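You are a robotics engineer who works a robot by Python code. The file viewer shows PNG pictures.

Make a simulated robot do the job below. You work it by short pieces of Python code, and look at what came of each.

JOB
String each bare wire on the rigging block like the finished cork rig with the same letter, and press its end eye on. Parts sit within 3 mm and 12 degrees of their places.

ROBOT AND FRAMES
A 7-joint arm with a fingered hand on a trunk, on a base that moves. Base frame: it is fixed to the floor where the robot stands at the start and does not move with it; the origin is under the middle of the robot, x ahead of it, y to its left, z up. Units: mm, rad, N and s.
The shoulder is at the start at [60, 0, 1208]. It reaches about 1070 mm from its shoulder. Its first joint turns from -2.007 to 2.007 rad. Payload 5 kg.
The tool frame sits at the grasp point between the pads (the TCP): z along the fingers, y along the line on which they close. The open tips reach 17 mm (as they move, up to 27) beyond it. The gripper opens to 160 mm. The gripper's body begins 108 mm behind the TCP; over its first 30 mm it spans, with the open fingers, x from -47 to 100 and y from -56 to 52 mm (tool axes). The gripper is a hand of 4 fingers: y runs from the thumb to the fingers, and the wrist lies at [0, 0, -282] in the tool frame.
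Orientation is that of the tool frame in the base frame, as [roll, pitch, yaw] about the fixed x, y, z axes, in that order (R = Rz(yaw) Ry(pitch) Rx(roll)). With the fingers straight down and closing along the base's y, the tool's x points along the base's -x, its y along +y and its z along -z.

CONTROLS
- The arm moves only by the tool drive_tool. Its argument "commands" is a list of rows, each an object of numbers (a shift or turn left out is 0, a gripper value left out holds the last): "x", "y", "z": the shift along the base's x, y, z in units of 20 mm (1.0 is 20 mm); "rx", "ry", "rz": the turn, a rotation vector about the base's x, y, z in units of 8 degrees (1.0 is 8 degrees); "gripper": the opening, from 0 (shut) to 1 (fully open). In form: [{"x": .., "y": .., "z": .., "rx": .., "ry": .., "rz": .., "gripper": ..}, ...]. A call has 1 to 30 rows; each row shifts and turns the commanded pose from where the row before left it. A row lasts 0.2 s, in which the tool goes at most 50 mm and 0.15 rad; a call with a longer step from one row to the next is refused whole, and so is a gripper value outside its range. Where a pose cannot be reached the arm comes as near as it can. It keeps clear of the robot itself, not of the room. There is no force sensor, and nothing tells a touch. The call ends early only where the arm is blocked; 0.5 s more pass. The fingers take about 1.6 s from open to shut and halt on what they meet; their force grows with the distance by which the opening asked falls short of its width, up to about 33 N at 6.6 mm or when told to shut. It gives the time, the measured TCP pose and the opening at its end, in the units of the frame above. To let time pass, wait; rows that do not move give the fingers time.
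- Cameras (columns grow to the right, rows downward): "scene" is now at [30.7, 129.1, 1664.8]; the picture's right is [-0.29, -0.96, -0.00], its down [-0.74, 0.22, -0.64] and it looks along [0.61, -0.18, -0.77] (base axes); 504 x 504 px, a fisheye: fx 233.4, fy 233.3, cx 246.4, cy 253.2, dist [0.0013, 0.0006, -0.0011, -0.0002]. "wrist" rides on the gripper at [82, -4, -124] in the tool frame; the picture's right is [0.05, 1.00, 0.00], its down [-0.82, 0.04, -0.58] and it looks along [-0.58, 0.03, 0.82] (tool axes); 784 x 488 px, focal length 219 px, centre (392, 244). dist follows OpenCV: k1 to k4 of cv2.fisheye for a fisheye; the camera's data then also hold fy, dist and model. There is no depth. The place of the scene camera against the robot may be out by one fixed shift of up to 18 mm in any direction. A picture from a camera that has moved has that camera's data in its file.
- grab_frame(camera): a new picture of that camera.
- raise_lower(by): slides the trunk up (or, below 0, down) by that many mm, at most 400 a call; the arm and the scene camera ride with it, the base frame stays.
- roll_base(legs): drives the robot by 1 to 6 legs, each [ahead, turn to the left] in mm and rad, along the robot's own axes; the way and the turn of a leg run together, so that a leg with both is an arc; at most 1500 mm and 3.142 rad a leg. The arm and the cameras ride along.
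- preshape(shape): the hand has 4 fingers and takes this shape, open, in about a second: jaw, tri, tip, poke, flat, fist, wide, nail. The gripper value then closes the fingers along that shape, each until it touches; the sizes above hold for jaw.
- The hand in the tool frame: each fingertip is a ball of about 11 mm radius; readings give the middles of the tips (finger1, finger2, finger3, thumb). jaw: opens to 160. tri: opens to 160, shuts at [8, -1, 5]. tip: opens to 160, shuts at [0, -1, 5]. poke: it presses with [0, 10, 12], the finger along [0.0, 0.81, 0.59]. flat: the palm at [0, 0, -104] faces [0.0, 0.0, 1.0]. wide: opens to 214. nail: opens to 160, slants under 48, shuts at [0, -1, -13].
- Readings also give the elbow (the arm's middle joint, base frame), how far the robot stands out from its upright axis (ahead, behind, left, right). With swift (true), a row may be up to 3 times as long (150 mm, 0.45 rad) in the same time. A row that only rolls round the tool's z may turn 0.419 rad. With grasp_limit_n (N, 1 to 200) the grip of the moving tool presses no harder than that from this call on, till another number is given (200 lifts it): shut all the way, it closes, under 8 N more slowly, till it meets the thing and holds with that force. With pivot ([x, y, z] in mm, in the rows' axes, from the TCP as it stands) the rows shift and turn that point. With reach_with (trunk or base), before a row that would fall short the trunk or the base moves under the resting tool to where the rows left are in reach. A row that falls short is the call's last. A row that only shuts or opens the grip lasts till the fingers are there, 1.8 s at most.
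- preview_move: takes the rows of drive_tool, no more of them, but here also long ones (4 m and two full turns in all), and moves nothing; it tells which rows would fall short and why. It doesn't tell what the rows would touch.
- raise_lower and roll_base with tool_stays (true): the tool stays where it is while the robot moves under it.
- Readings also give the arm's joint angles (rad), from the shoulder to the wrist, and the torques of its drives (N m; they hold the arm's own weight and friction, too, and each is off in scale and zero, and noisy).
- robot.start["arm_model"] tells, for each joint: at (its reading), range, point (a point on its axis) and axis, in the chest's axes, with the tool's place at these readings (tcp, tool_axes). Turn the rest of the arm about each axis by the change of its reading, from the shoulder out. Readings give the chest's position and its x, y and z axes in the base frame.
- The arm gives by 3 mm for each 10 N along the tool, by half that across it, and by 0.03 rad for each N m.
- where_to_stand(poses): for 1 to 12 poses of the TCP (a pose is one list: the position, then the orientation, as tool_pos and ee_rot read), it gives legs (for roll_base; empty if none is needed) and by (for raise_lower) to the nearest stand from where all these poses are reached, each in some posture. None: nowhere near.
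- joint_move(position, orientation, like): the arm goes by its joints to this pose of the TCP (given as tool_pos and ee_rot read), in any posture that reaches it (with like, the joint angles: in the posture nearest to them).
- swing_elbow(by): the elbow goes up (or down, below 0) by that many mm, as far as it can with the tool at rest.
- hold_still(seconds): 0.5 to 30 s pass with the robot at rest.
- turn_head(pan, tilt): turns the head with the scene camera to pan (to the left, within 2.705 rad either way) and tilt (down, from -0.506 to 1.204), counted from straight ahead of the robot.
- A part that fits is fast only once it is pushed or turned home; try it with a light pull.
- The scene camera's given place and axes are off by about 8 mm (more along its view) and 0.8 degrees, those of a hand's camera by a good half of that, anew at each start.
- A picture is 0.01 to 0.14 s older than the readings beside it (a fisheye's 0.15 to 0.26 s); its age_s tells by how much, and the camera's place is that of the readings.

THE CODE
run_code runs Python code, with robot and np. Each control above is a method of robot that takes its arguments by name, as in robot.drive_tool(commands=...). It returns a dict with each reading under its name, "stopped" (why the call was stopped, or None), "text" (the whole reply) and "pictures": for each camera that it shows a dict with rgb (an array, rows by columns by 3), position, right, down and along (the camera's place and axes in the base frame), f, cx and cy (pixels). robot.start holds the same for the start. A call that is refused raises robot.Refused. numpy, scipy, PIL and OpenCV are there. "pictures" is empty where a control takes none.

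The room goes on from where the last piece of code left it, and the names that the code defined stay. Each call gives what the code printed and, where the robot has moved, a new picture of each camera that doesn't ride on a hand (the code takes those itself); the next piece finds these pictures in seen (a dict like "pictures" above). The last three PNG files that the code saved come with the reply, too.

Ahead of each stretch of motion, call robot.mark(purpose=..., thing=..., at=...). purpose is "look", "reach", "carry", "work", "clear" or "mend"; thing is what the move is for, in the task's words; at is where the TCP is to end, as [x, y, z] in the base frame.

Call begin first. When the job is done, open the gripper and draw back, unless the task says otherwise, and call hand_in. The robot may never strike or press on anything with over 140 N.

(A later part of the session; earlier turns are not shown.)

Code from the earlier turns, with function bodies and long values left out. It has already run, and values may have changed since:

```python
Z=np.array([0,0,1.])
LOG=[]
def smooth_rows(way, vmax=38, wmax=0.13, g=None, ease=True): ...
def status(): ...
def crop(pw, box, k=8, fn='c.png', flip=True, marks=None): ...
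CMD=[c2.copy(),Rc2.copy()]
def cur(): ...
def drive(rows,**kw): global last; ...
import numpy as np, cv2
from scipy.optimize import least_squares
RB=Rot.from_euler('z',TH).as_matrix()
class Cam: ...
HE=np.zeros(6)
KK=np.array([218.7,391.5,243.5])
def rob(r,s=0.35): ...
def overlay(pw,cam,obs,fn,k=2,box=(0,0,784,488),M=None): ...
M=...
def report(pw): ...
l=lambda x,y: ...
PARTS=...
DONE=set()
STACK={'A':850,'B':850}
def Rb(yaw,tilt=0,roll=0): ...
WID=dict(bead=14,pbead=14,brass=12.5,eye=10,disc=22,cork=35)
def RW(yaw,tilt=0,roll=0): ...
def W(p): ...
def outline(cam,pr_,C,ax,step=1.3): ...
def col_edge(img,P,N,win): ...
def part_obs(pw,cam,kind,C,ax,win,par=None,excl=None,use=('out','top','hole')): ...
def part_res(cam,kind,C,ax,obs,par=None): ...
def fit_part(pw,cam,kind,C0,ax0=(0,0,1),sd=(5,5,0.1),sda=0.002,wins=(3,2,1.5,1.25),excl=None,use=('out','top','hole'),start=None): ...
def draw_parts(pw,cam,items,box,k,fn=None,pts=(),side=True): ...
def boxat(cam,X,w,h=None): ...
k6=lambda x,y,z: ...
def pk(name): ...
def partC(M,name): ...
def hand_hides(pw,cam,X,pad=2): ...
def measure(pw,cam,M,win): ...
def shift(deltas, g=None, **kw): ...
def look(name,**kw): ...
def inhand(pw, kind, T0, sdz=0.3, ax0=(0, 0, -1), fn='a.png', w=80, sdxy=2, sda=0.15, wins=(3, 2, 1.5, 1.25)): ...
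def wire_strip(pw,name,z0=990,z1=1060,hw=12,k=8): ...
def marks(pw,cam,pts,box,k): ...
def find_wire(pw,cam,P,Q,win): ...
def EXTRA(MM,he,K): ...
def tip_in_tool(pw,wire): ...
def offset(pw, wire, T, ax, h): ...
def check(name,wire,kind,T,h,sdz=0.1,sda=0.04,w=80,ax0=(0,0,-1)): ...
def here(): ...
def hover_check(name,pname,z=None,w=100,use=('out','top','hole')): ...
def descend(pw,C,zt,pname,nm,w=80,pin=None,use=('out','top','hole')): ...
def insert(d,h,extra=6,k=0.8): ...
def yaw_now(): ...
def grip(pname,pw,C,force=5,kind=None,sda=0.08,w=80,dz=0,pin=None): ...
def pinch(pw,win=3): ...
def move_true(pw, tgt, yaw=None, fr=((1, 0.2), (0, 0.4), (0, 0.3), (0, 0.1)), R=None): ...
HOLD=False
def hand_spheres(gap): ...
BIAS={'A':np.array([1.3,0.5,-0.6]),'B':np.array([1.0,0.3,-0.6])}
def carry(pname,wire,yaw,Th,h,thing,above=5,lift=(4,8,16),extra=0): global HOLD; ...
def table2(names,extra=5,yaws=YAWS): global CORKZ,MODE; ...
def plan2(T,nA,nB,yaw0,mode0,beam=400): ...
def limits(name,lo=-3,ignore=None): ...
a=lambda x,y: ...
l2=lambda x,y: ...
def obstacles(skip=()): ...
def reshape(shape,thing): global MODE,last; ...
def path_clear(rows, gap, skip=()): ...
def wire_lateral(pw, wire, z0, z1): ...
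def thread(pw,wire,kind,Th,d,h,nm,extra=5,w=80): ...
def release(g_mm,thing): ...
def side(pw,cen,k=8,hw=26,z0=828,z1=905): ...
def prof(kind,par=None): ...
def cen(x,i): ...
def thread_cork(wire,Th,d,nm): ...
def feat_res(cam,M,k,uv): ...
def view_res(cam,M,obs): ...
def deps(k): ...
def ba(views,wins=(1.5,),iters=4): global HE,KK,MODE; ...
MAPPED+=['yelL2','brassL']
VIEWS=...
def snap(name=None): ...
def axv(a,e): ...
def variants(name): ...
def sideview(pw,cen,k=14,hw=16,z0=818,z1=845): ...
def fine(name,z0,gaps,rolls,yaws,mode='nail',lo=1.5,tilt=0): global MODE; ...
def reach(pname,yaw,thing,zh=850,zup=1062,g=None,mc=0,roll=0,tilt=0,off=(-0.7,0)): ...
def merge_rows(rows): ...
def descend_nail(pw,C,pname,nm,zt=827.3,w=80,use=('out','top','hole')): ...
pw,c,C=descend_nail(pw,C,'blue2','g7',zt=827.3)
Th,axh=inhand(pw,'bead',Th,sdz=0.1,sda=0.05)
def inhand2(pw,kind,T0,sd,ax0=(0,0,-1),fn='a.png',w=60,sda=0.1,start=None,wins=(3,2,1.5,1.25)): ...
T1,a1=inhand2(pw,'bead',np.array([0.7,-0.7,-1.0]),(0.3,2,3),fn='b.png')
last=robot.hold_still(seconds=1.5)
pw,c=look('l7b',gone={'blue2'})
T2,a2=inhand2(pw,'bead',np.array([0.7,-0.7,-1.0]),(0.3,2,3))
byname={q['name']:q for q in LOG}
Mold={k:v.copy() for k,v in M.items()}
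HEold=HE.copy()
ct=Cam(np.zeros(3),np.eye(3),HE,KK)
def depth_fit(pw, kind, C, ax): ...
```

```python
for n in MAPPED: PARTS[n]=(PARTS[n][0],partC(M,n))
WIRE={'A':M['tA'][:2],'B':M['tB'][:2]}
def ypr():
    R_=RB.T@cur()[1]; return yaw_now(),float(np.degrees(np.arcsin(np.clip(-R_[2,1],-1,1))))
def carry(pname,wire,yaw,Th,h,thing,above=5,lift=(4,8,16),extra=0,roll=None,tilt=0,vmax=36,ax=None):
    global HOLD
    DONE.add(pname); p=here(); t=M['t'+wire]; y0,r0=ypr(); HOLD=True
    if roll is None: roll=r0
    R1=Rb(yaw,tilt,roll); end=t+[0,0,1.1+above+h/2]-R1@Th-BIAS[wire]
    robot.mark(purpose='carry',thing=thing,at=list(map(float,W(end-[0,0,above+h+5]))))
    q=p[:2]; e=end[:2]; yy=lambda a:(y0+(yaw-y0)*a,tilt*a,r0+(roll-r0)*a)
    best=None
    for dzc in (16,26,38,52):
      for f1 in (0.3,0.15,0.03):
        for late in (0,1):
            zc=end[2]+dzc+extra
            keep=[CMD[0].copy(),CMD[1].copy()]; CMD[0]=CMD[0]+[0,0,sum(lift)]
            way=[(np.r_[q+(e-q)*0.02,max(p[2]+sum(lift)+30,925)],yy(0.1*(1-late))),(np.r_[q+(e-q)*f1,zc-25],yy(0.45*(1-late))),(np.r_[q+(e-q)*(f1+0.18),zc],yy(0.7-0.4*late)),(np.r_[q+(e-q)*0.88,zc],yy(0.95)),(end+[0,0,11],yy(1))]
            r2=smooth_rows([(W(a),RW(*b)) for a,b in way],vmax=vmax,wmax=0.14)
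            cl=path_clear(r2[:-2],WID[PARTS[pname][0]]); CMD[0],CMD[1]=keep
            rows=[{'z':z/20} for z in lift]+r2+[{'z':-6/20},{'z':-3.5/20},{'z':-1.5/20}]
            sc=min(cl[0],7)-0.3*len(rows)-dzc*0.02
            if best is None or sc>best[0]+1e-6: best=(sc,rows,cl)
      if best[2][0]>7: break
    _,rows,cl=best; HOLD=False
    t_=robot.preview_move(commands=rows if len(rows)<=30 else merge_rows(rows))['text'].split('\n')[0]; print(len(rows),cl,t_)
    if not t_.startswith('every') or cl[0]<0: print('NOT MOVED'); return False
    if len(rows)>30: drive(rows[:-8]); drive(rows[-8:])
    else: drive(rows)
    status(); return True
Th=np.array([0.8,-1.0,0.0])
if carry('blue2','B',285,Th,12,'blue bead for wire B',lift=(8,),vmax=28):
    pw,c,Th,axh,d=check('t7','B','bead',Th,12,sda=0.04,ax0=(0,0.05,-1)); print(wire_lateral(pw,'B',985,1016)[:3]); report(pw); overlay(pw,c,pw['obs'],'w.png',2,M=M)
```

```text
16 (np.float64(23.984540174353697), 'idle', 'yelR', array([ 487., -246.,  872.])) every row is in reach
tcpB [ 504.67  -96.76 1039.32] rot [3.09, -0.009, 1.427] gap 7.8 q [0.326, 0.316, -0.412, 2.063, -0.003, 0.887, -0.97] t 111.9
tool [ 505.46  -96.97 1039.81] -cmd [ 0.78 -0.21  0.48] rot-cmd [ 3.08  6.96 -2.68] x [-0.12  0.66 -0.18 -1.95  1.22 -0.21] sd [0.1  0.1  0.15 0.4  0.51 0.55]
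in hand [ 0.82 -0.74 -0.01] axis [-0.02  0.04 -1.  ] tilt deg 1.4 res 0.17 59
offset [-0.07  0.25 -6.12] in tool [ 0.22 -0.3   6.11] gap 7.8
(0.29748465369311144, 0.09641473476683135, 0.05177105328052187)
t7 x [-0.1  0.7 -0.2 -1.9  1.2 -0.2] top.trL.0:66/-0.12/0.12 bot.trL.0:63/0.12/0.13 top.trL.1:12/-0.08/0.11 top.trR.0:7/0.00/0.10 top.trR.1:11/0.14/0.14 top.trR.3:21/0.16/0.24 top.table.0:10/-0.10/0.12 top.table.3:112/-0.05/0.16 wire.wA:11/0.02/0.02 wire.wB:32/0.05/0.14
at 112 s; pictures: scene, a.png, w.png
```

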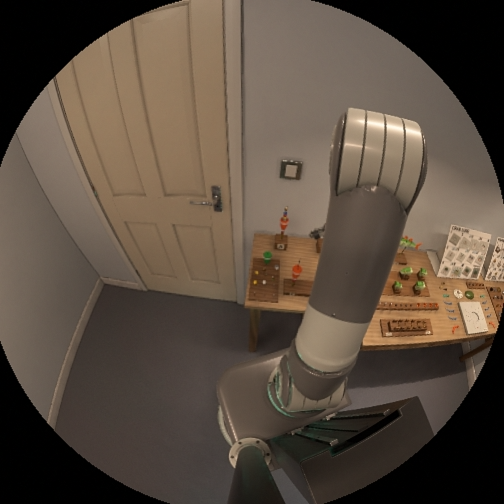

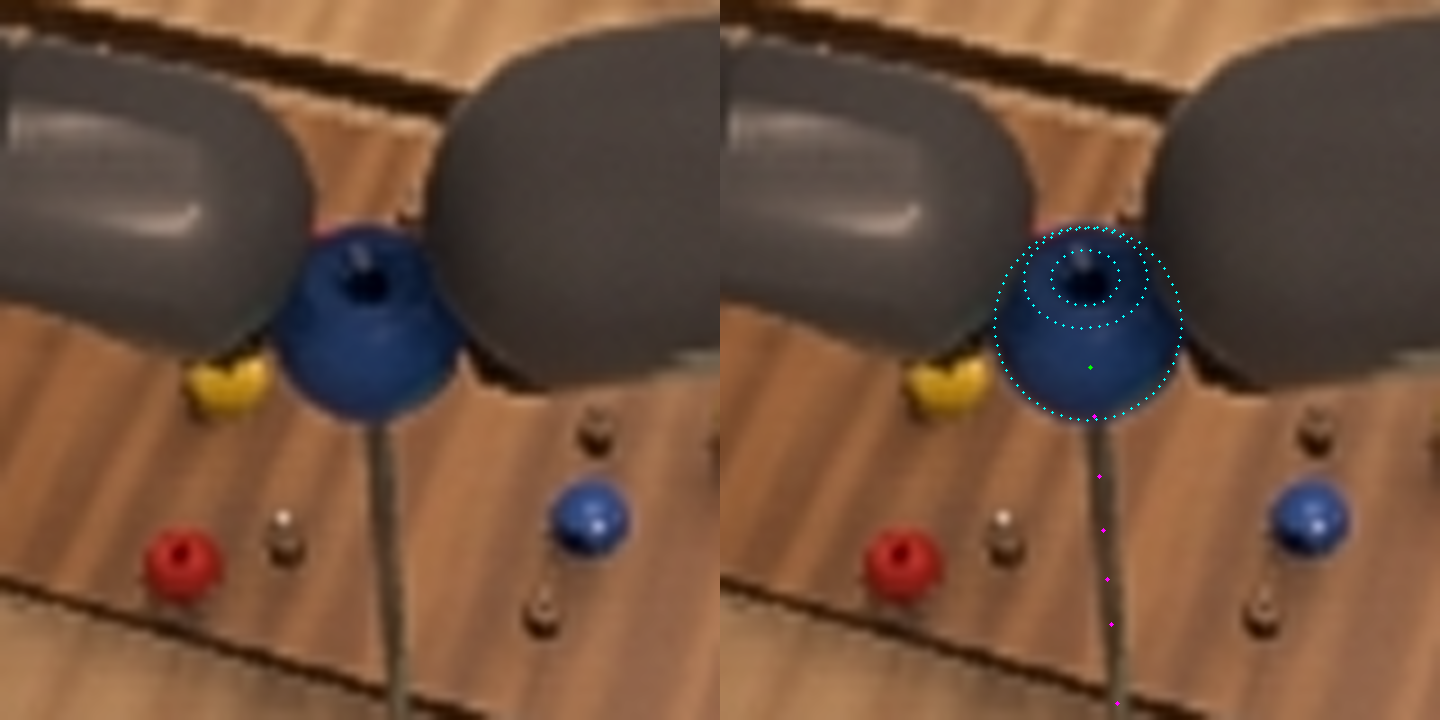

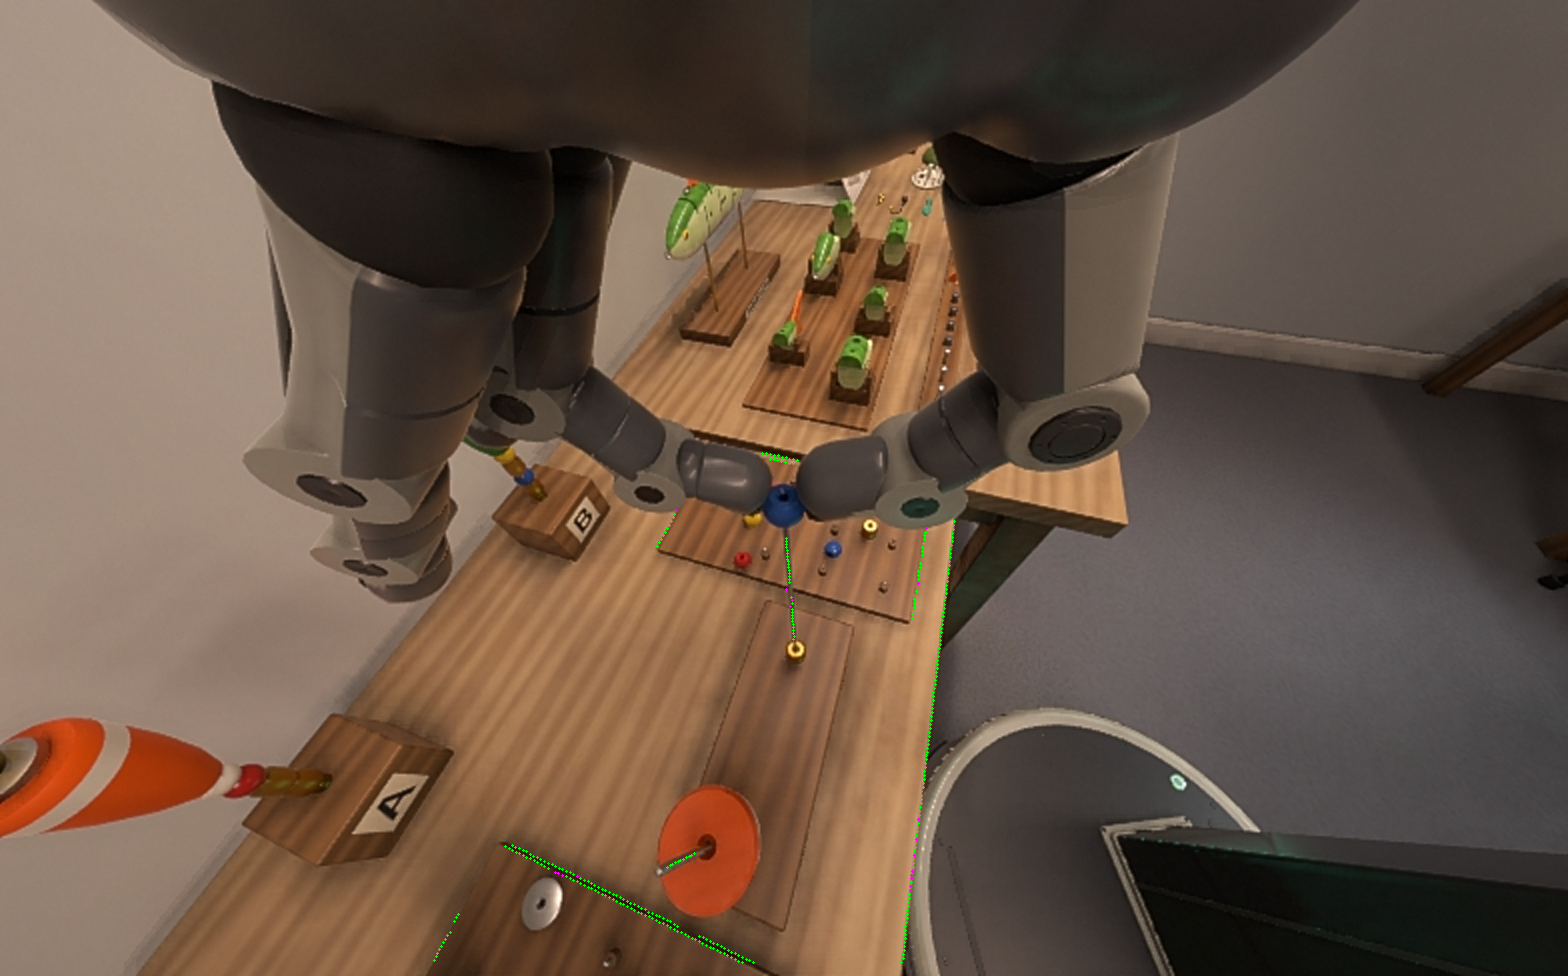

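```python
_check=check
def check(name,wire,kind,T,h,sdz=0.1,sda=0.04,w=80,ax0=None):
    if ax0 is None: ax0=tuple((RB.T@cur()[1]).T@Z)
    return _check(name,wire,kind,T,h,sdz=sdz,sda=sda,w=w,ax0=ax0)
ok=thread(pw,'B','bead',Th,d,12,'t7')
if ok:
    reshape('tip','blue bead on wire B'); STACK['B']+=12
    pw,c=look('rB2'); crop(pw,(300,200,500,400),4,'b.png')
    fine('brassR2',846.7,(11,17.5),(0,),list(range(186,210,2))+list(range(338,376,2)),'tip',lo=0)
```

```text
lateral 0.3 0.1 d [-0.25  0.18 -6.12]
tool [ 505.99  -96.84 1016.36] -cmd [ 1.52 -0.22  0.15] rot-cmd [ 3.59 -1.73 -2.03] x [ 0.69 -0.29  0.28  1.28  1.61  0.75] sd [0.08 0.09 0.15 0.37 0.49 0.53]
in hand [-0.26 -0.89 -0.02] axis [-0.01  0.06 -1.  ] tilt deg 0.5 res 0.17 63
offset [-0.64  1.37 17.34] in tool [  1.46   0.58 -17.33] gap 7.8
threaded
158.8 None [ 506.53  -96.09 1016.6 ] [ 504.47  -96.62 1016.21]
tool [ 505.95  -96.23 1016.28] -cmd [1.49 0.39 0.07] rot-cmd [ 3.63 -1.7  -3.24] x [ 0.17 -0.23 -0.2   0.09  1.22  1.51] sd [0.08 0.08 0.14 0.35 0.47 0.48]
brassR2 0 186:1.0(spl-lure) 188:1.4(spl-lure) 190:2.4(spl-lure) 192:4.0(spl-lure) 194:5.6(thu-peg) 196:5.1(thu-peg) 198:4.5(thu-peg) 200:4.0(thu-peg) 202:3.4(thu-peg) 204:2.9(thu-peg) 206:2.3(thu-peg) 208:1.7(thu-peg) 346:2.4(spl-wireB) 374:0.2(spl-wireB)
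at 114 s; pictures: scene, a.png, thr.png, b.png
```

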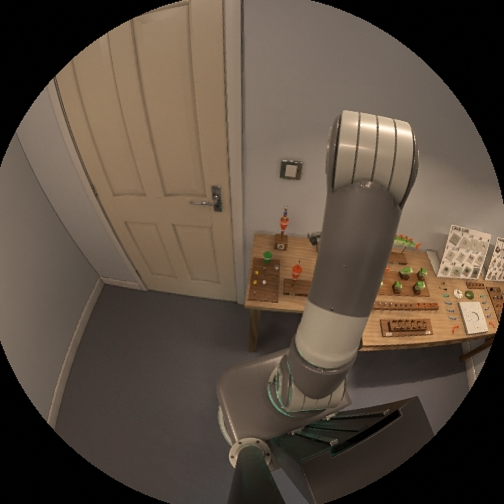

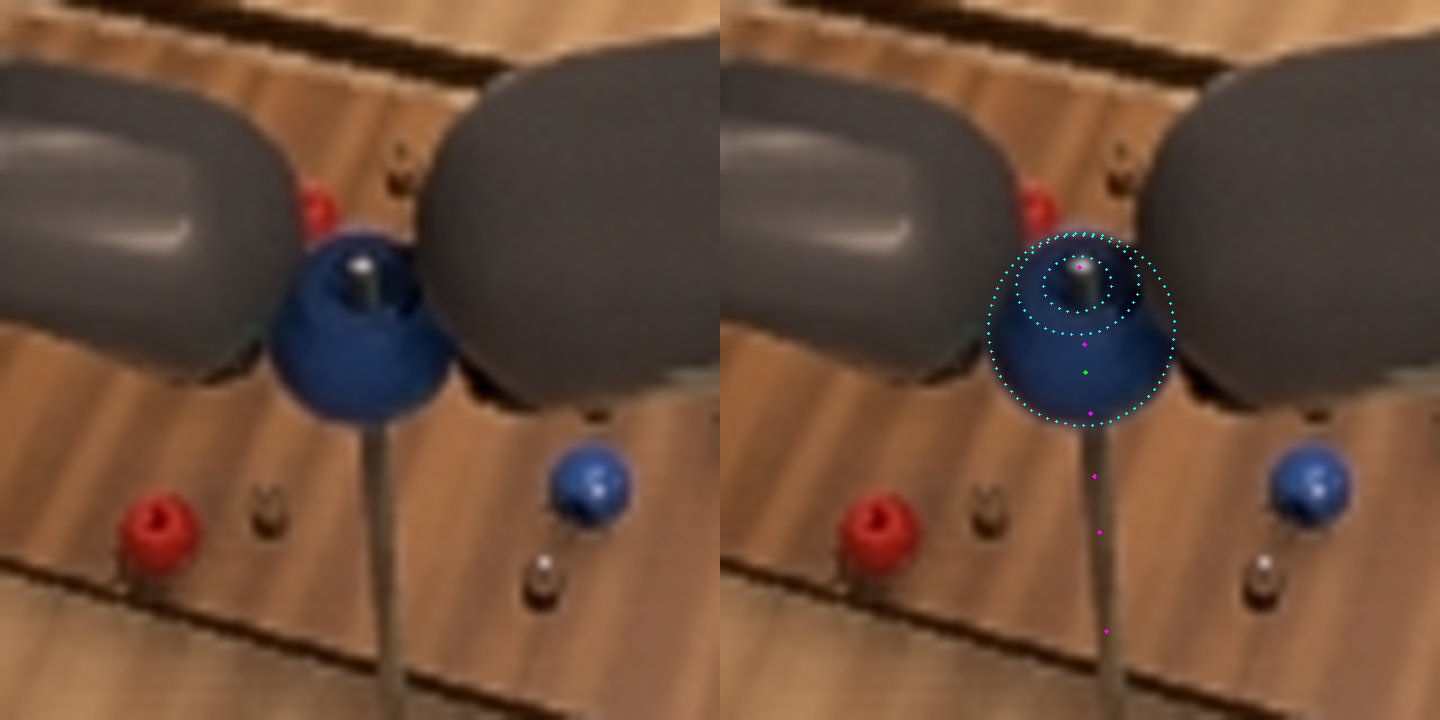

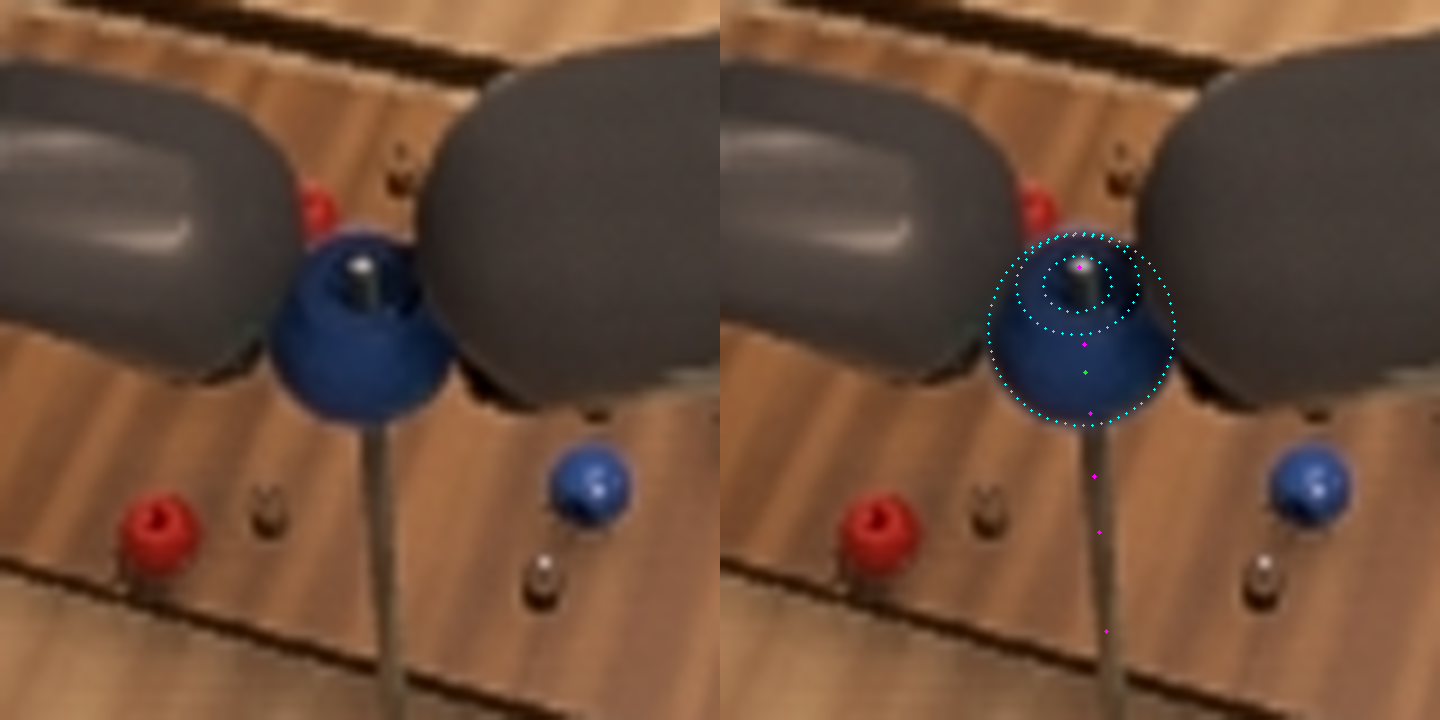

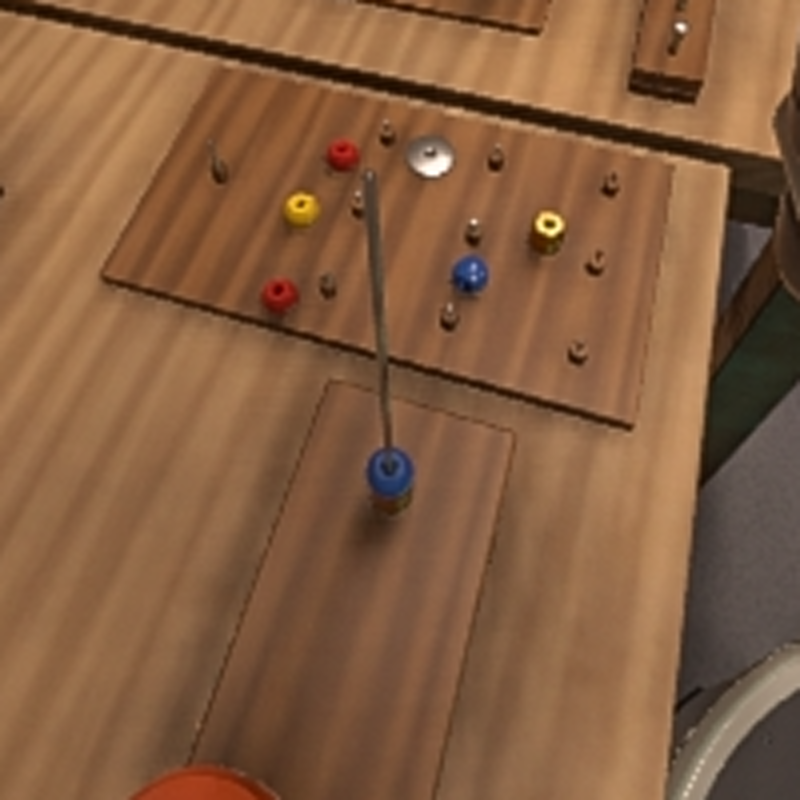

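```python
import inspect
PIN=np.array([0,-0.6,0])
fine('brassR2',846.8,(18.5,12),(0,),range(170,375,5),mode='tip',lo=1.5)
ok=reach('brassR2',195,'brass weight for wire B',zh=868,g=18.5/160)
if ok: pw,c,C=hover_check('h_brassR2','brassR2')
```

```text
brassR2 0 190:2.4(spl-lure) 195:5.6(thu-peg) 200:4.2(thu-peg) 205:2.7(thu-peg)
16 (np.float64(7.33460616417679), 'splay', 'lure', array([ 474., -216.,  876.])) every row is in reach
tcpB [ 474.41 -216.3   868.  ] rot [-3.137, -0.002, -0.144] gap 17.2 q [0.476, 0.778, -0.543, 1.995, 0.565, 0.668, 0.01] t 118.1
tool [ 476.25 -216.24  868.37] -cmd [1.84 0.06 0.37] rot-cmd [ 5.39 -1.36 -3.56] x [ 0.05  0.49  0.71 -0.38  2.89 -0.87] sd [0.04 0.05 0.07 0.3  0.51 0.38]
part [ 475.08 -216.41  835.65] moved [-0.02 -0.11 -0.  ] res 0.28 82 in tool [-1.12  0.04 32.73] pinch (array([0.09, 0.2 ]), np.float64(19.612071558533543))
at 118 s; pictures: scene, a.png
```

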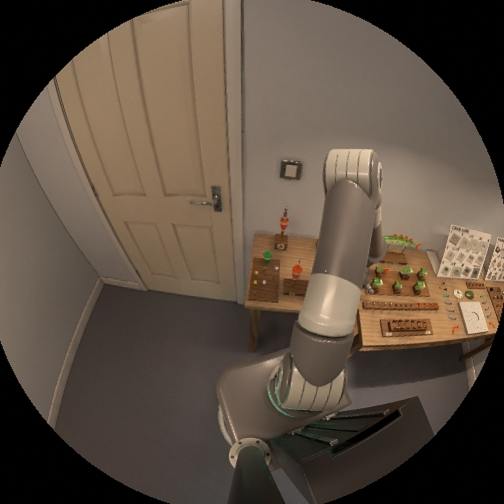

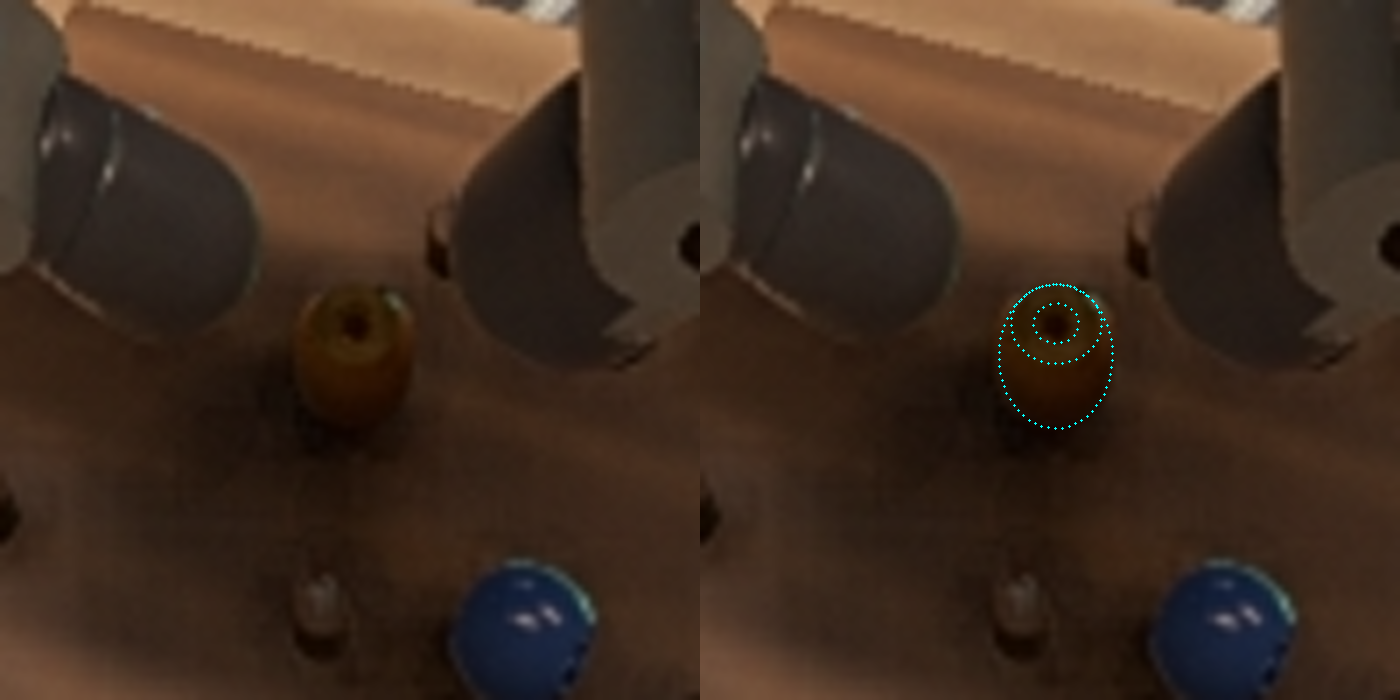

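```python
pw,c,C2=descend(pw,C,846.9,'brassR2','d_brassR2')
```

```text
tool [ 475.46 -217.8   847.65] -cmd [ 2.07 -0.76  1.53] rot-cmd [ 6.13 -1.44 -3.26] x [ 0.69  0.34  0.61  0.22  2.94 -0.79] sd [0.04 0.04 0.06 0.75 0.54 0.47]
part [ 474.8  -216.39  835.66] moved [-0.28  0.02  0.01] res 0.27 92 in tool [-0.26 -1.47 12.  ] pinch (array([-0.4 ,  0.69]), np.float64(15.524082637349196))
at 119 s; pictures: scene, a.png
```

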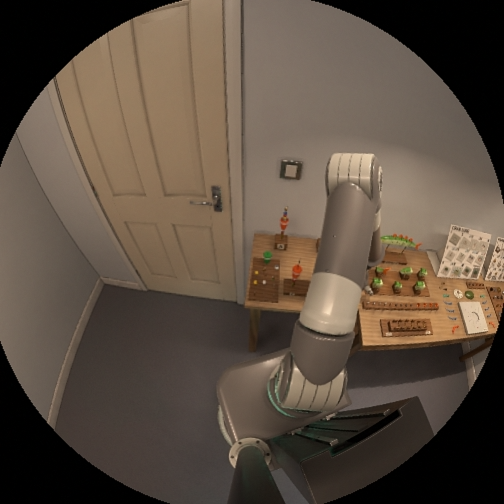

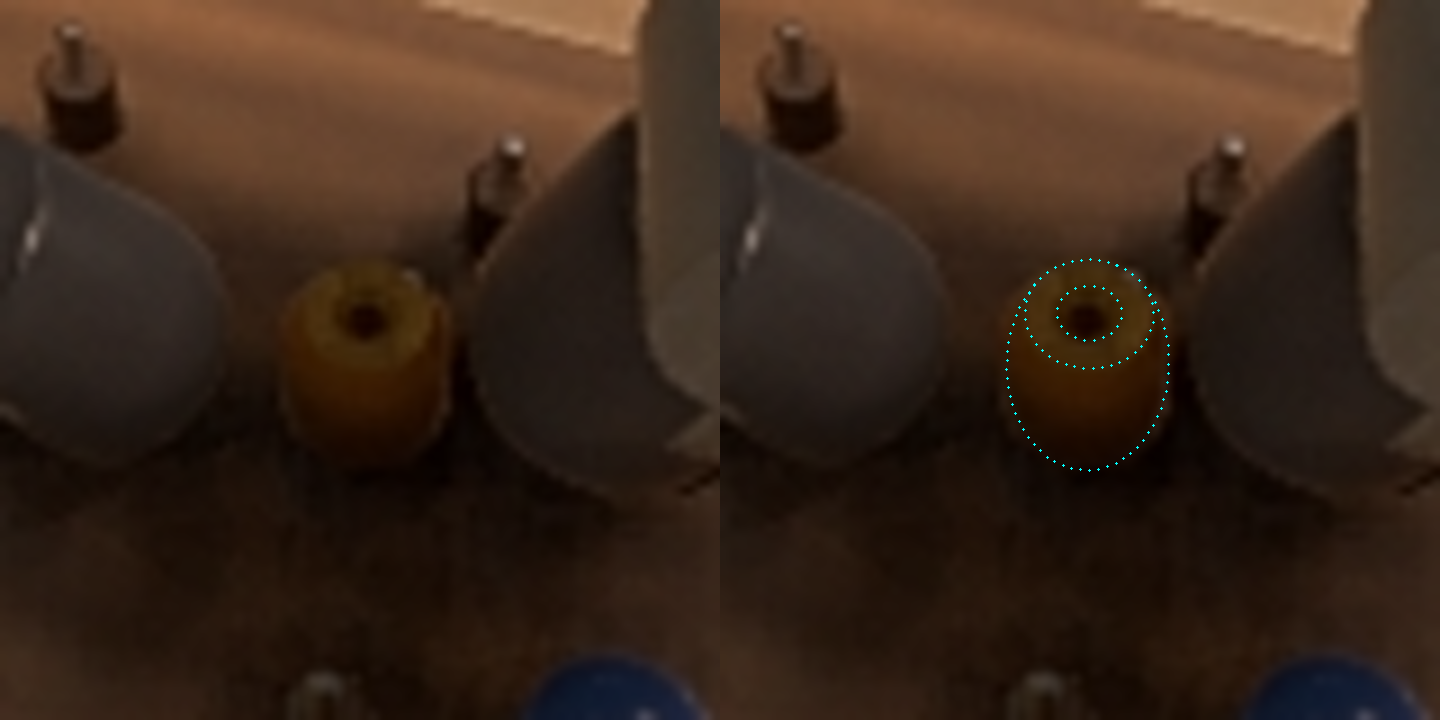

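```python
Th,ax=grip('brassR2',pw,C2,force=5,sda=0.012)
```

```text
gap 6.8 [0.1, 13.4, 6.7] [0.6, -17.8, 4.7]
tool [ 475.2  -217.01  847.77] -cmd [1.8  0.04 1.64] rot-cmd [ 5.65 -0.91 -3.01] x [ 0.06  0.32  0.7   0.15  2.64 -0.94] sd [0.04 0.04 0.06 0.75 0.53 0.49]
expected [-0.21 -0.63 12.11]
in hand [ 0.   -0.77 12.11] axis [-0.01  0.01 -1.  ] tilt deg 0.5 res 0.19 51
at 120 s; pictures: scene, b.png
```

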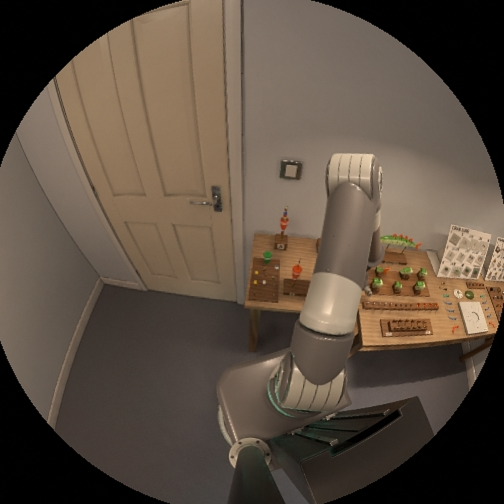

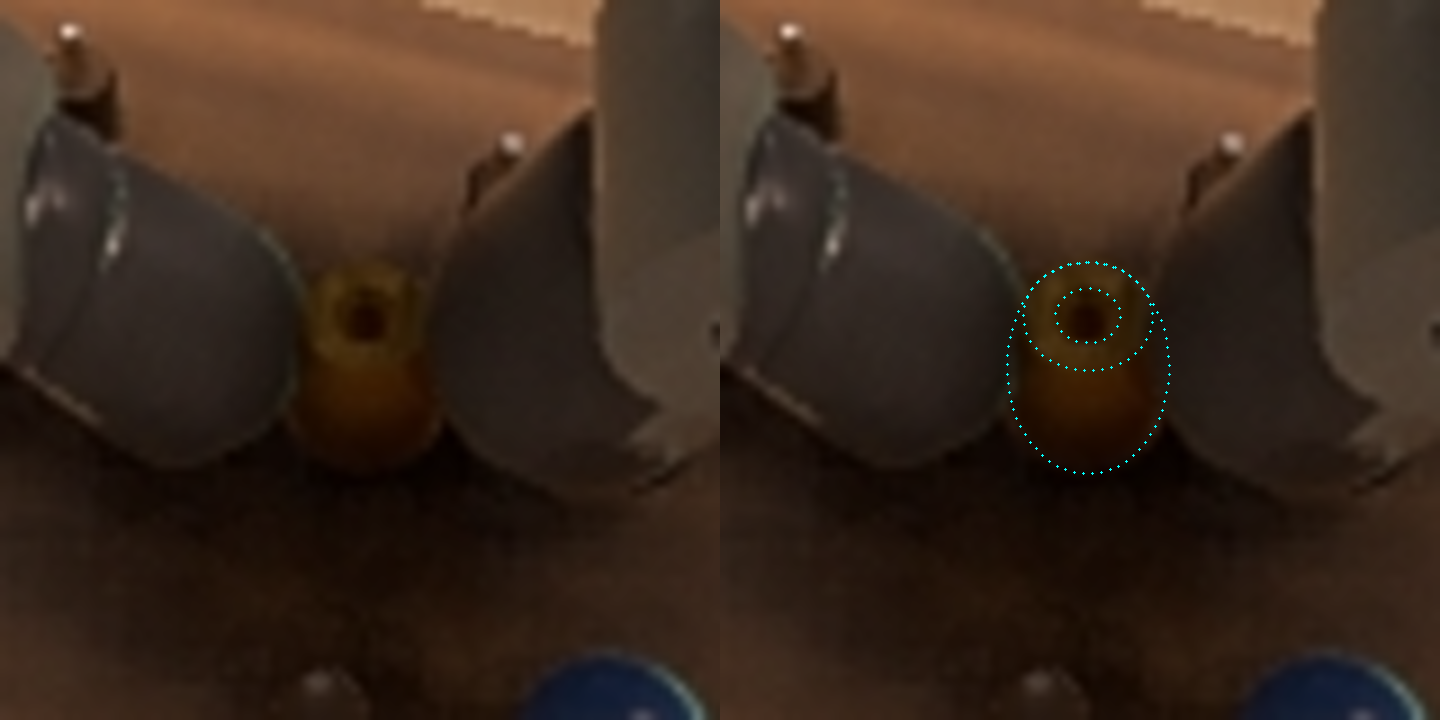

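```python
ok=carry('brassR2','B',250,Th,16,'brass weight for wire B',lift=(5,10,16))
if ok: pw,c,Th,ax,d=check('w_brassR2','B','brass',Th,16,sda=0.012)
```

```text
16 (np.float64(8.342621347054827), 'splay', 'lure', array([ 474., -217.,  886.])) every row is in reach
tcpB [ 504.22  -96.51 1053.38] rot [-3.14, 0.0, 0.814] gap 6.2 q [0.202, 0.337, -0.541, 2.014, -0.035, 0.993, -0.38] t 123.8
tool [ 506.3   -96.95 1053.47] -cmd [ 2.08 -0.43  0.08] rot-cmd [ 3.4   1.52 -4.03] x [ 0.86 -0.47 -0.63  1.78  1.4   1.03] sd [0.11 0.12 0.16 0.46 0.52 0.54]
in hand [ 0.44 -0.37 12.1 ] axis [-0.  0. -1.] tilt deg 0.0 res 0.23 53
offset [-1.55  0.41 -5.69] in tool [-0.15 -1.57  5.7 ] gap 6.2
at 124 s; pictures: scene, a.png
```

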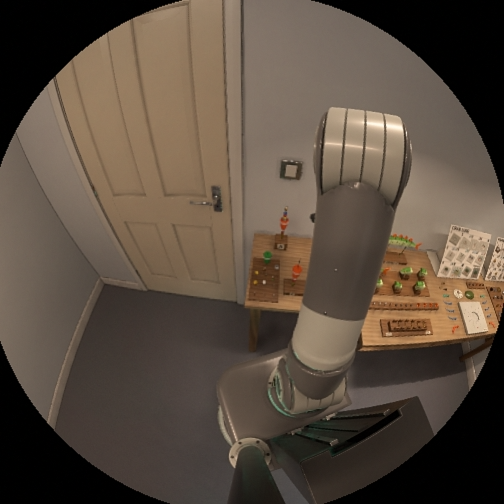

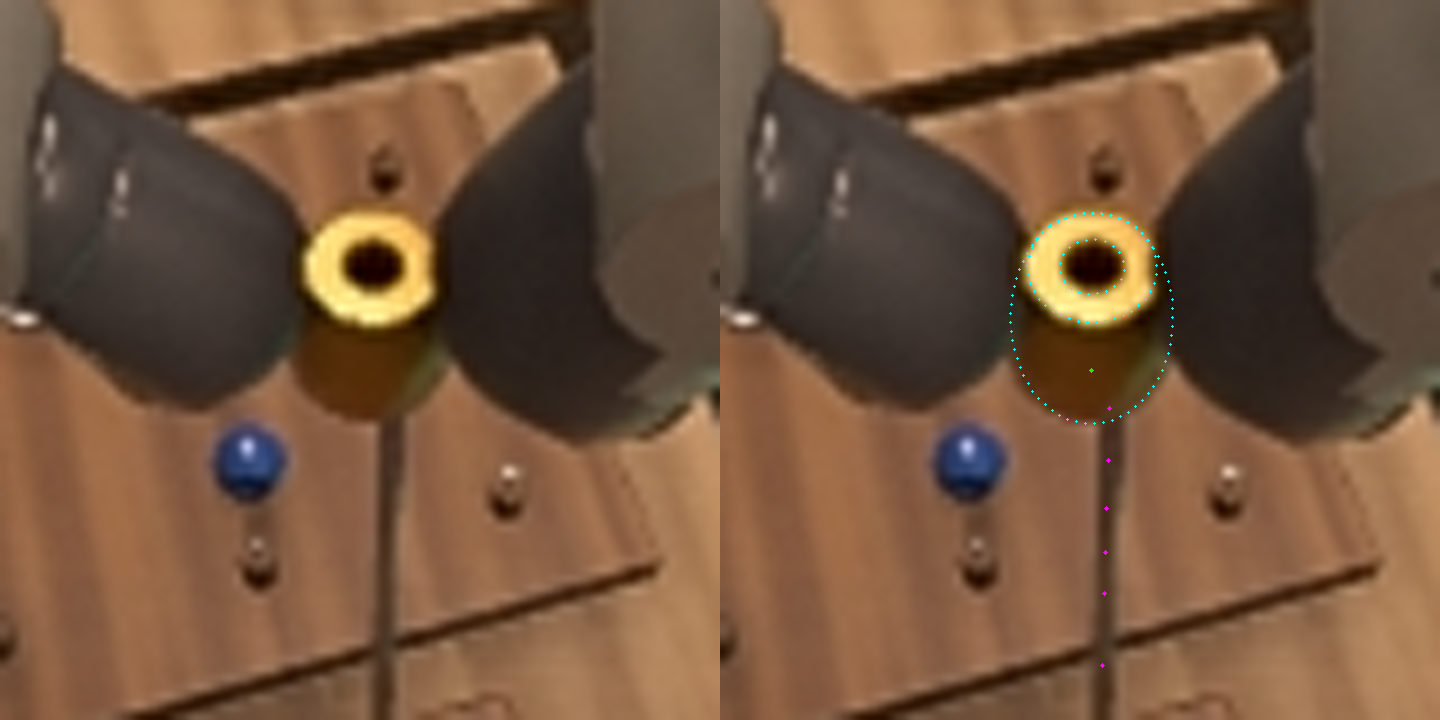

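```python
ok=thread(pw,'B','brass',Th,d,16,'t_brassR2')
```

```text
lateral 0.76 0.01 d [-1.55  0.41 -5.69]
trim first
tool [ 505.06  -96.33 1050.13] -cmd [ 2.08 -0.15 -0.06] rot-cmd [ 4.34  2.02 -2.7 ] x [ 0.8  -0.39 -0.08  0.63  0.37 -0.66] sd [0.1  0.11 0.15 0.45 0.5  0.52]
in hand [ 0.41 -0.21 12.1 ] axis [ 0.   -0.02 -1.  ] tilt deg 1.1 res 0.22 54
offset [-0.56 -0.07 -2.37] in tool [-0.26 -0.49  2.37] gap 6.2
tool [ 504.26  -96.55 1027.18] -cmd [ 1.72 -0.31  0.36] rot-cmd [ 3.73  1.26 -2.66] x [ 0.94 -0.04  0.03  0.56  2.4   0.13] sd [0.09 0.1  0.14 0.43 0.49 0.51]
in hand [ 0.45 -0.22 12.09] axis [ 0.   -0.01 -1.  ] tilt deg 0.8 res 0.18 53
offset [ 0.26  0.09 20.58] in tool [  0.2    0.13 -20.58] gap 6.2
threaded
at 126 s; pictures: scene, a.png, thr.png
```

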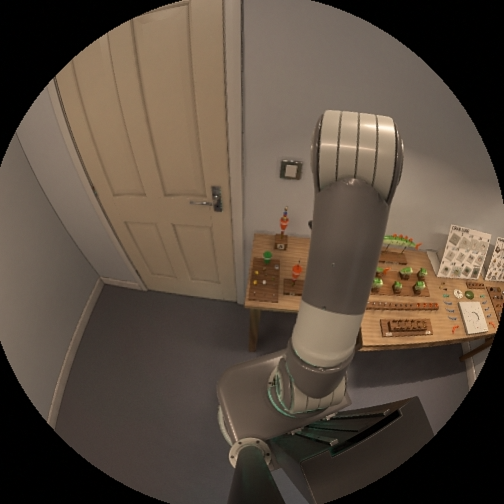

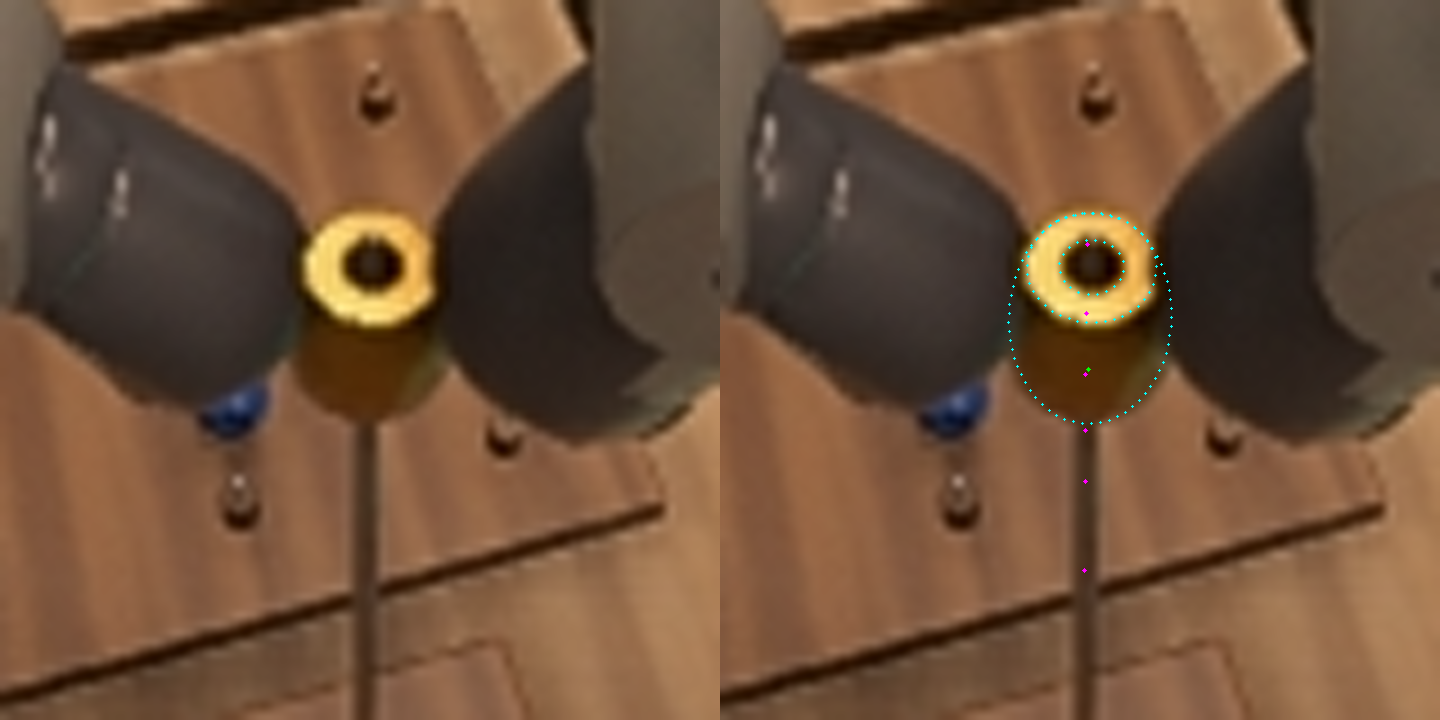

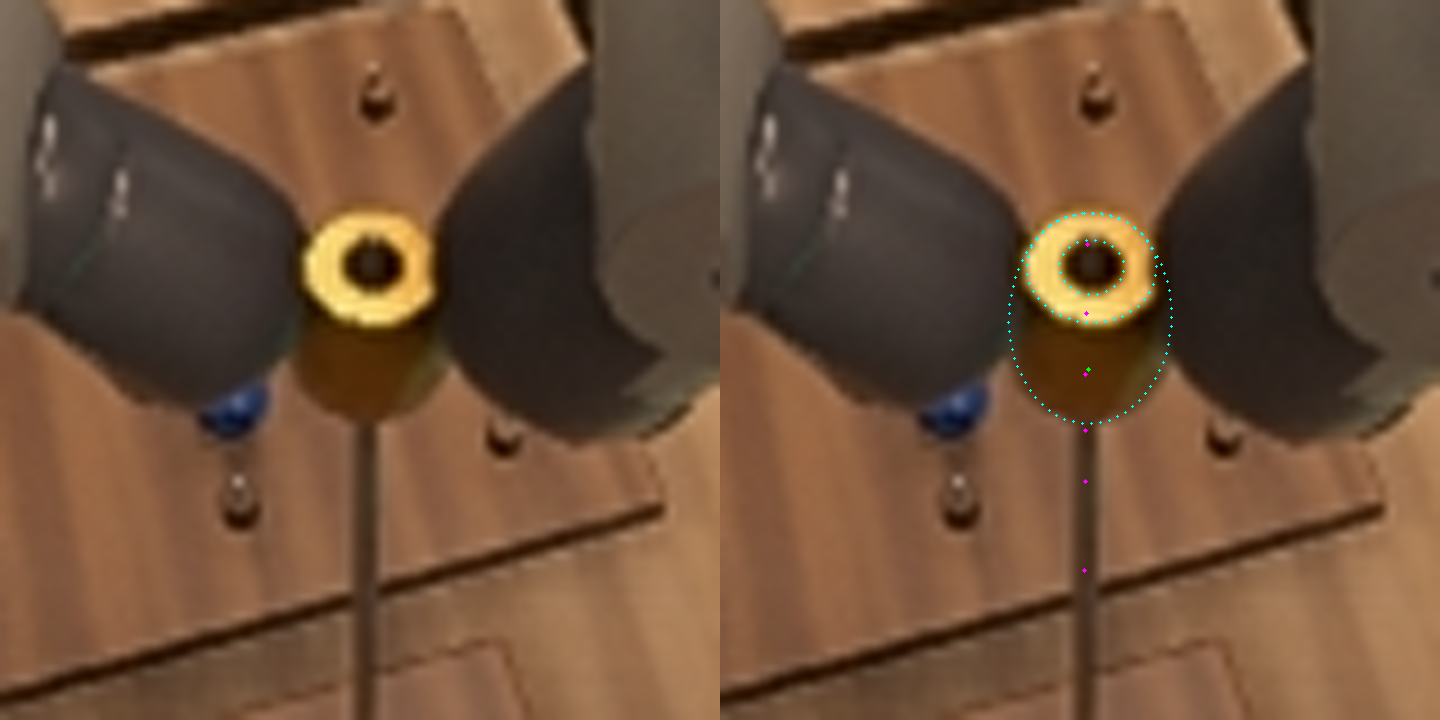

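```python
release(21,'brass weight for wire B'); STACK['B']+=16
fine('yelL1',847.6,(21,12),(0,),range(230,375,5),mode='tip',lo=3)
ok=reach('yelL1',290,'yellow bead for wire B',zh=872,g=21/160)
if ok: pw,c,C=hover_check('h_yelL1','yelL1')
```

```text
gap 19.6
yelL1 0 285:6.5(thu-yelL2) 290:7.8(thu-yelL2) 295:9.4(thu-yelL2) 300:11.1(thu-yelL2) 305:11.7(thu-wh2) 310:11.4(thu-wh2) 315:11.4(thu-wh2) 320:11.4(thu-peg) 325:9.6(thu-peg) 330:7.8(thu-peg) 335:6.3(thu-peg) 340:4.9(thu-peg) 345:3.6(thu-peg)
14 (np.float64(14.23963764000328), 'thumb', 'wireA', array([ 523.,    2., 1067.])) every row is in reach
tcpB [555.14 158.52 872.  ] rot [-3.141, 0.002, 1.508] gap 21.9 q [-0.021, 0.742, -0.209, 1.885, 0.112, 0.63, -0.469] t 130.8
tool [556.47 157.3  872.98] -cmd [ 1.33 -1.21  0.98] rot-cmd [ 2.38 -0.46  1.8 ] x [ 0.21 -0.45  0.47  0.43  0.65 -0.97] sd [0.1  0.06 0.08 0.47 0.81 0.45]
part [555.55 157.79 841.66] moved [-0.28 -0.73  0.01] res 0.32 76 in tool [ 0.78 -0.62 31.33] pinch (array([-0.18, -0.09]), np.float64(21.80235659675192))
at 131 s; pictures: scene, a.png
```

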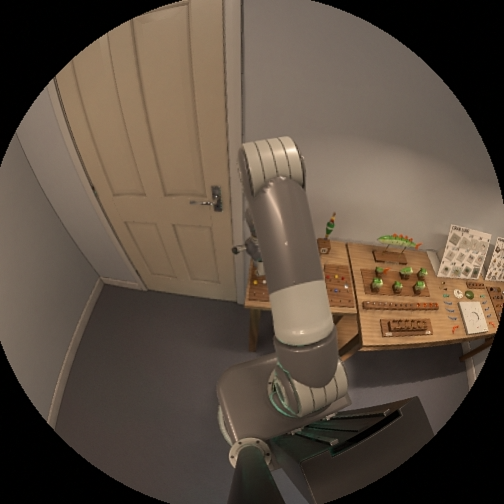

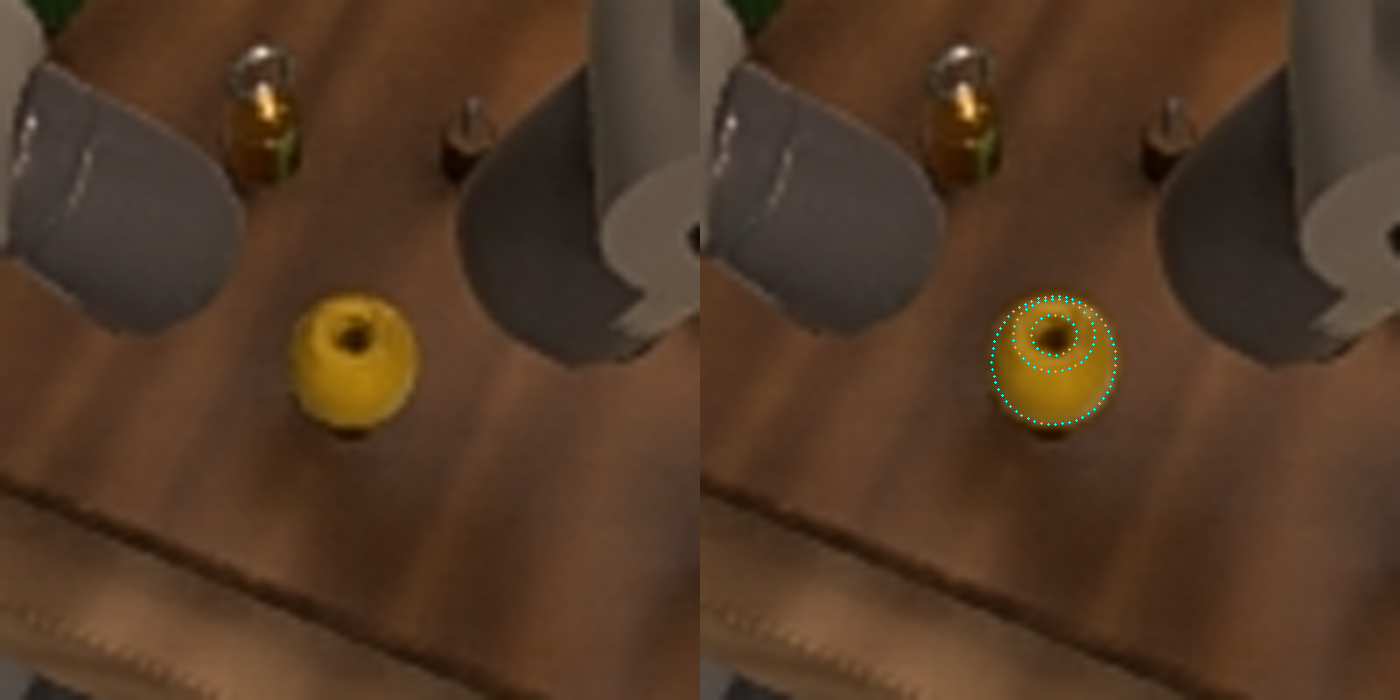

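```python
pw,c,C2=descend(pw,C,847.6,'yelL1','d_yelL1')
T0=c.tR.T@(C2-c.tp)
if np.hypot(*(T0-PIN)[:2])<2.2 and abs(c.tp[2]-847.8)<1.2: Th,ax=grip('yelL1',pw,C2,force=4)
```

```text
tool [556.29 158.06 847.37] -cmd [ 1.51 -1.15  1.15] rot-cmd [ 2.08 -0.04  1.11] x [ 0.16 -0.31  0.55  0.71  1.68 -0.37] sd [0.08 0.06 0.07 0.46 0.72 0.6 ]
part [555.44 157.71 841.67] moved [-0.12 -0.08  0.02] res 0.29 87 in tool [-0.04 -0.92  5.7 ] pinch (array([ 0.13, -0.28]), np.float64(22.162405710819584))
gap 10.8 [0.2, 15.1, 6.5] [-0.3, -19.2, 4.4]
tool [556.12 157.93 847.46] -cmd [ 1.34 -1.27  1.25] rot-cmd [ 0.94 -0.22  0.97] x [-0.04 -0.41  0.57  0.6   1.7  -0.43] sd [0.09 0.06 0.07 0.46 0.75 0.6 ]
expected [ 0.03 -0.72  5.8 ]
in hand [ 0.1  -0.84  5.78] axis [-0.03 -0.01 -1.  ] tilt deg 1.8 res 0.32 68
at 133 s; pictures: scene, a.png, b.png
```

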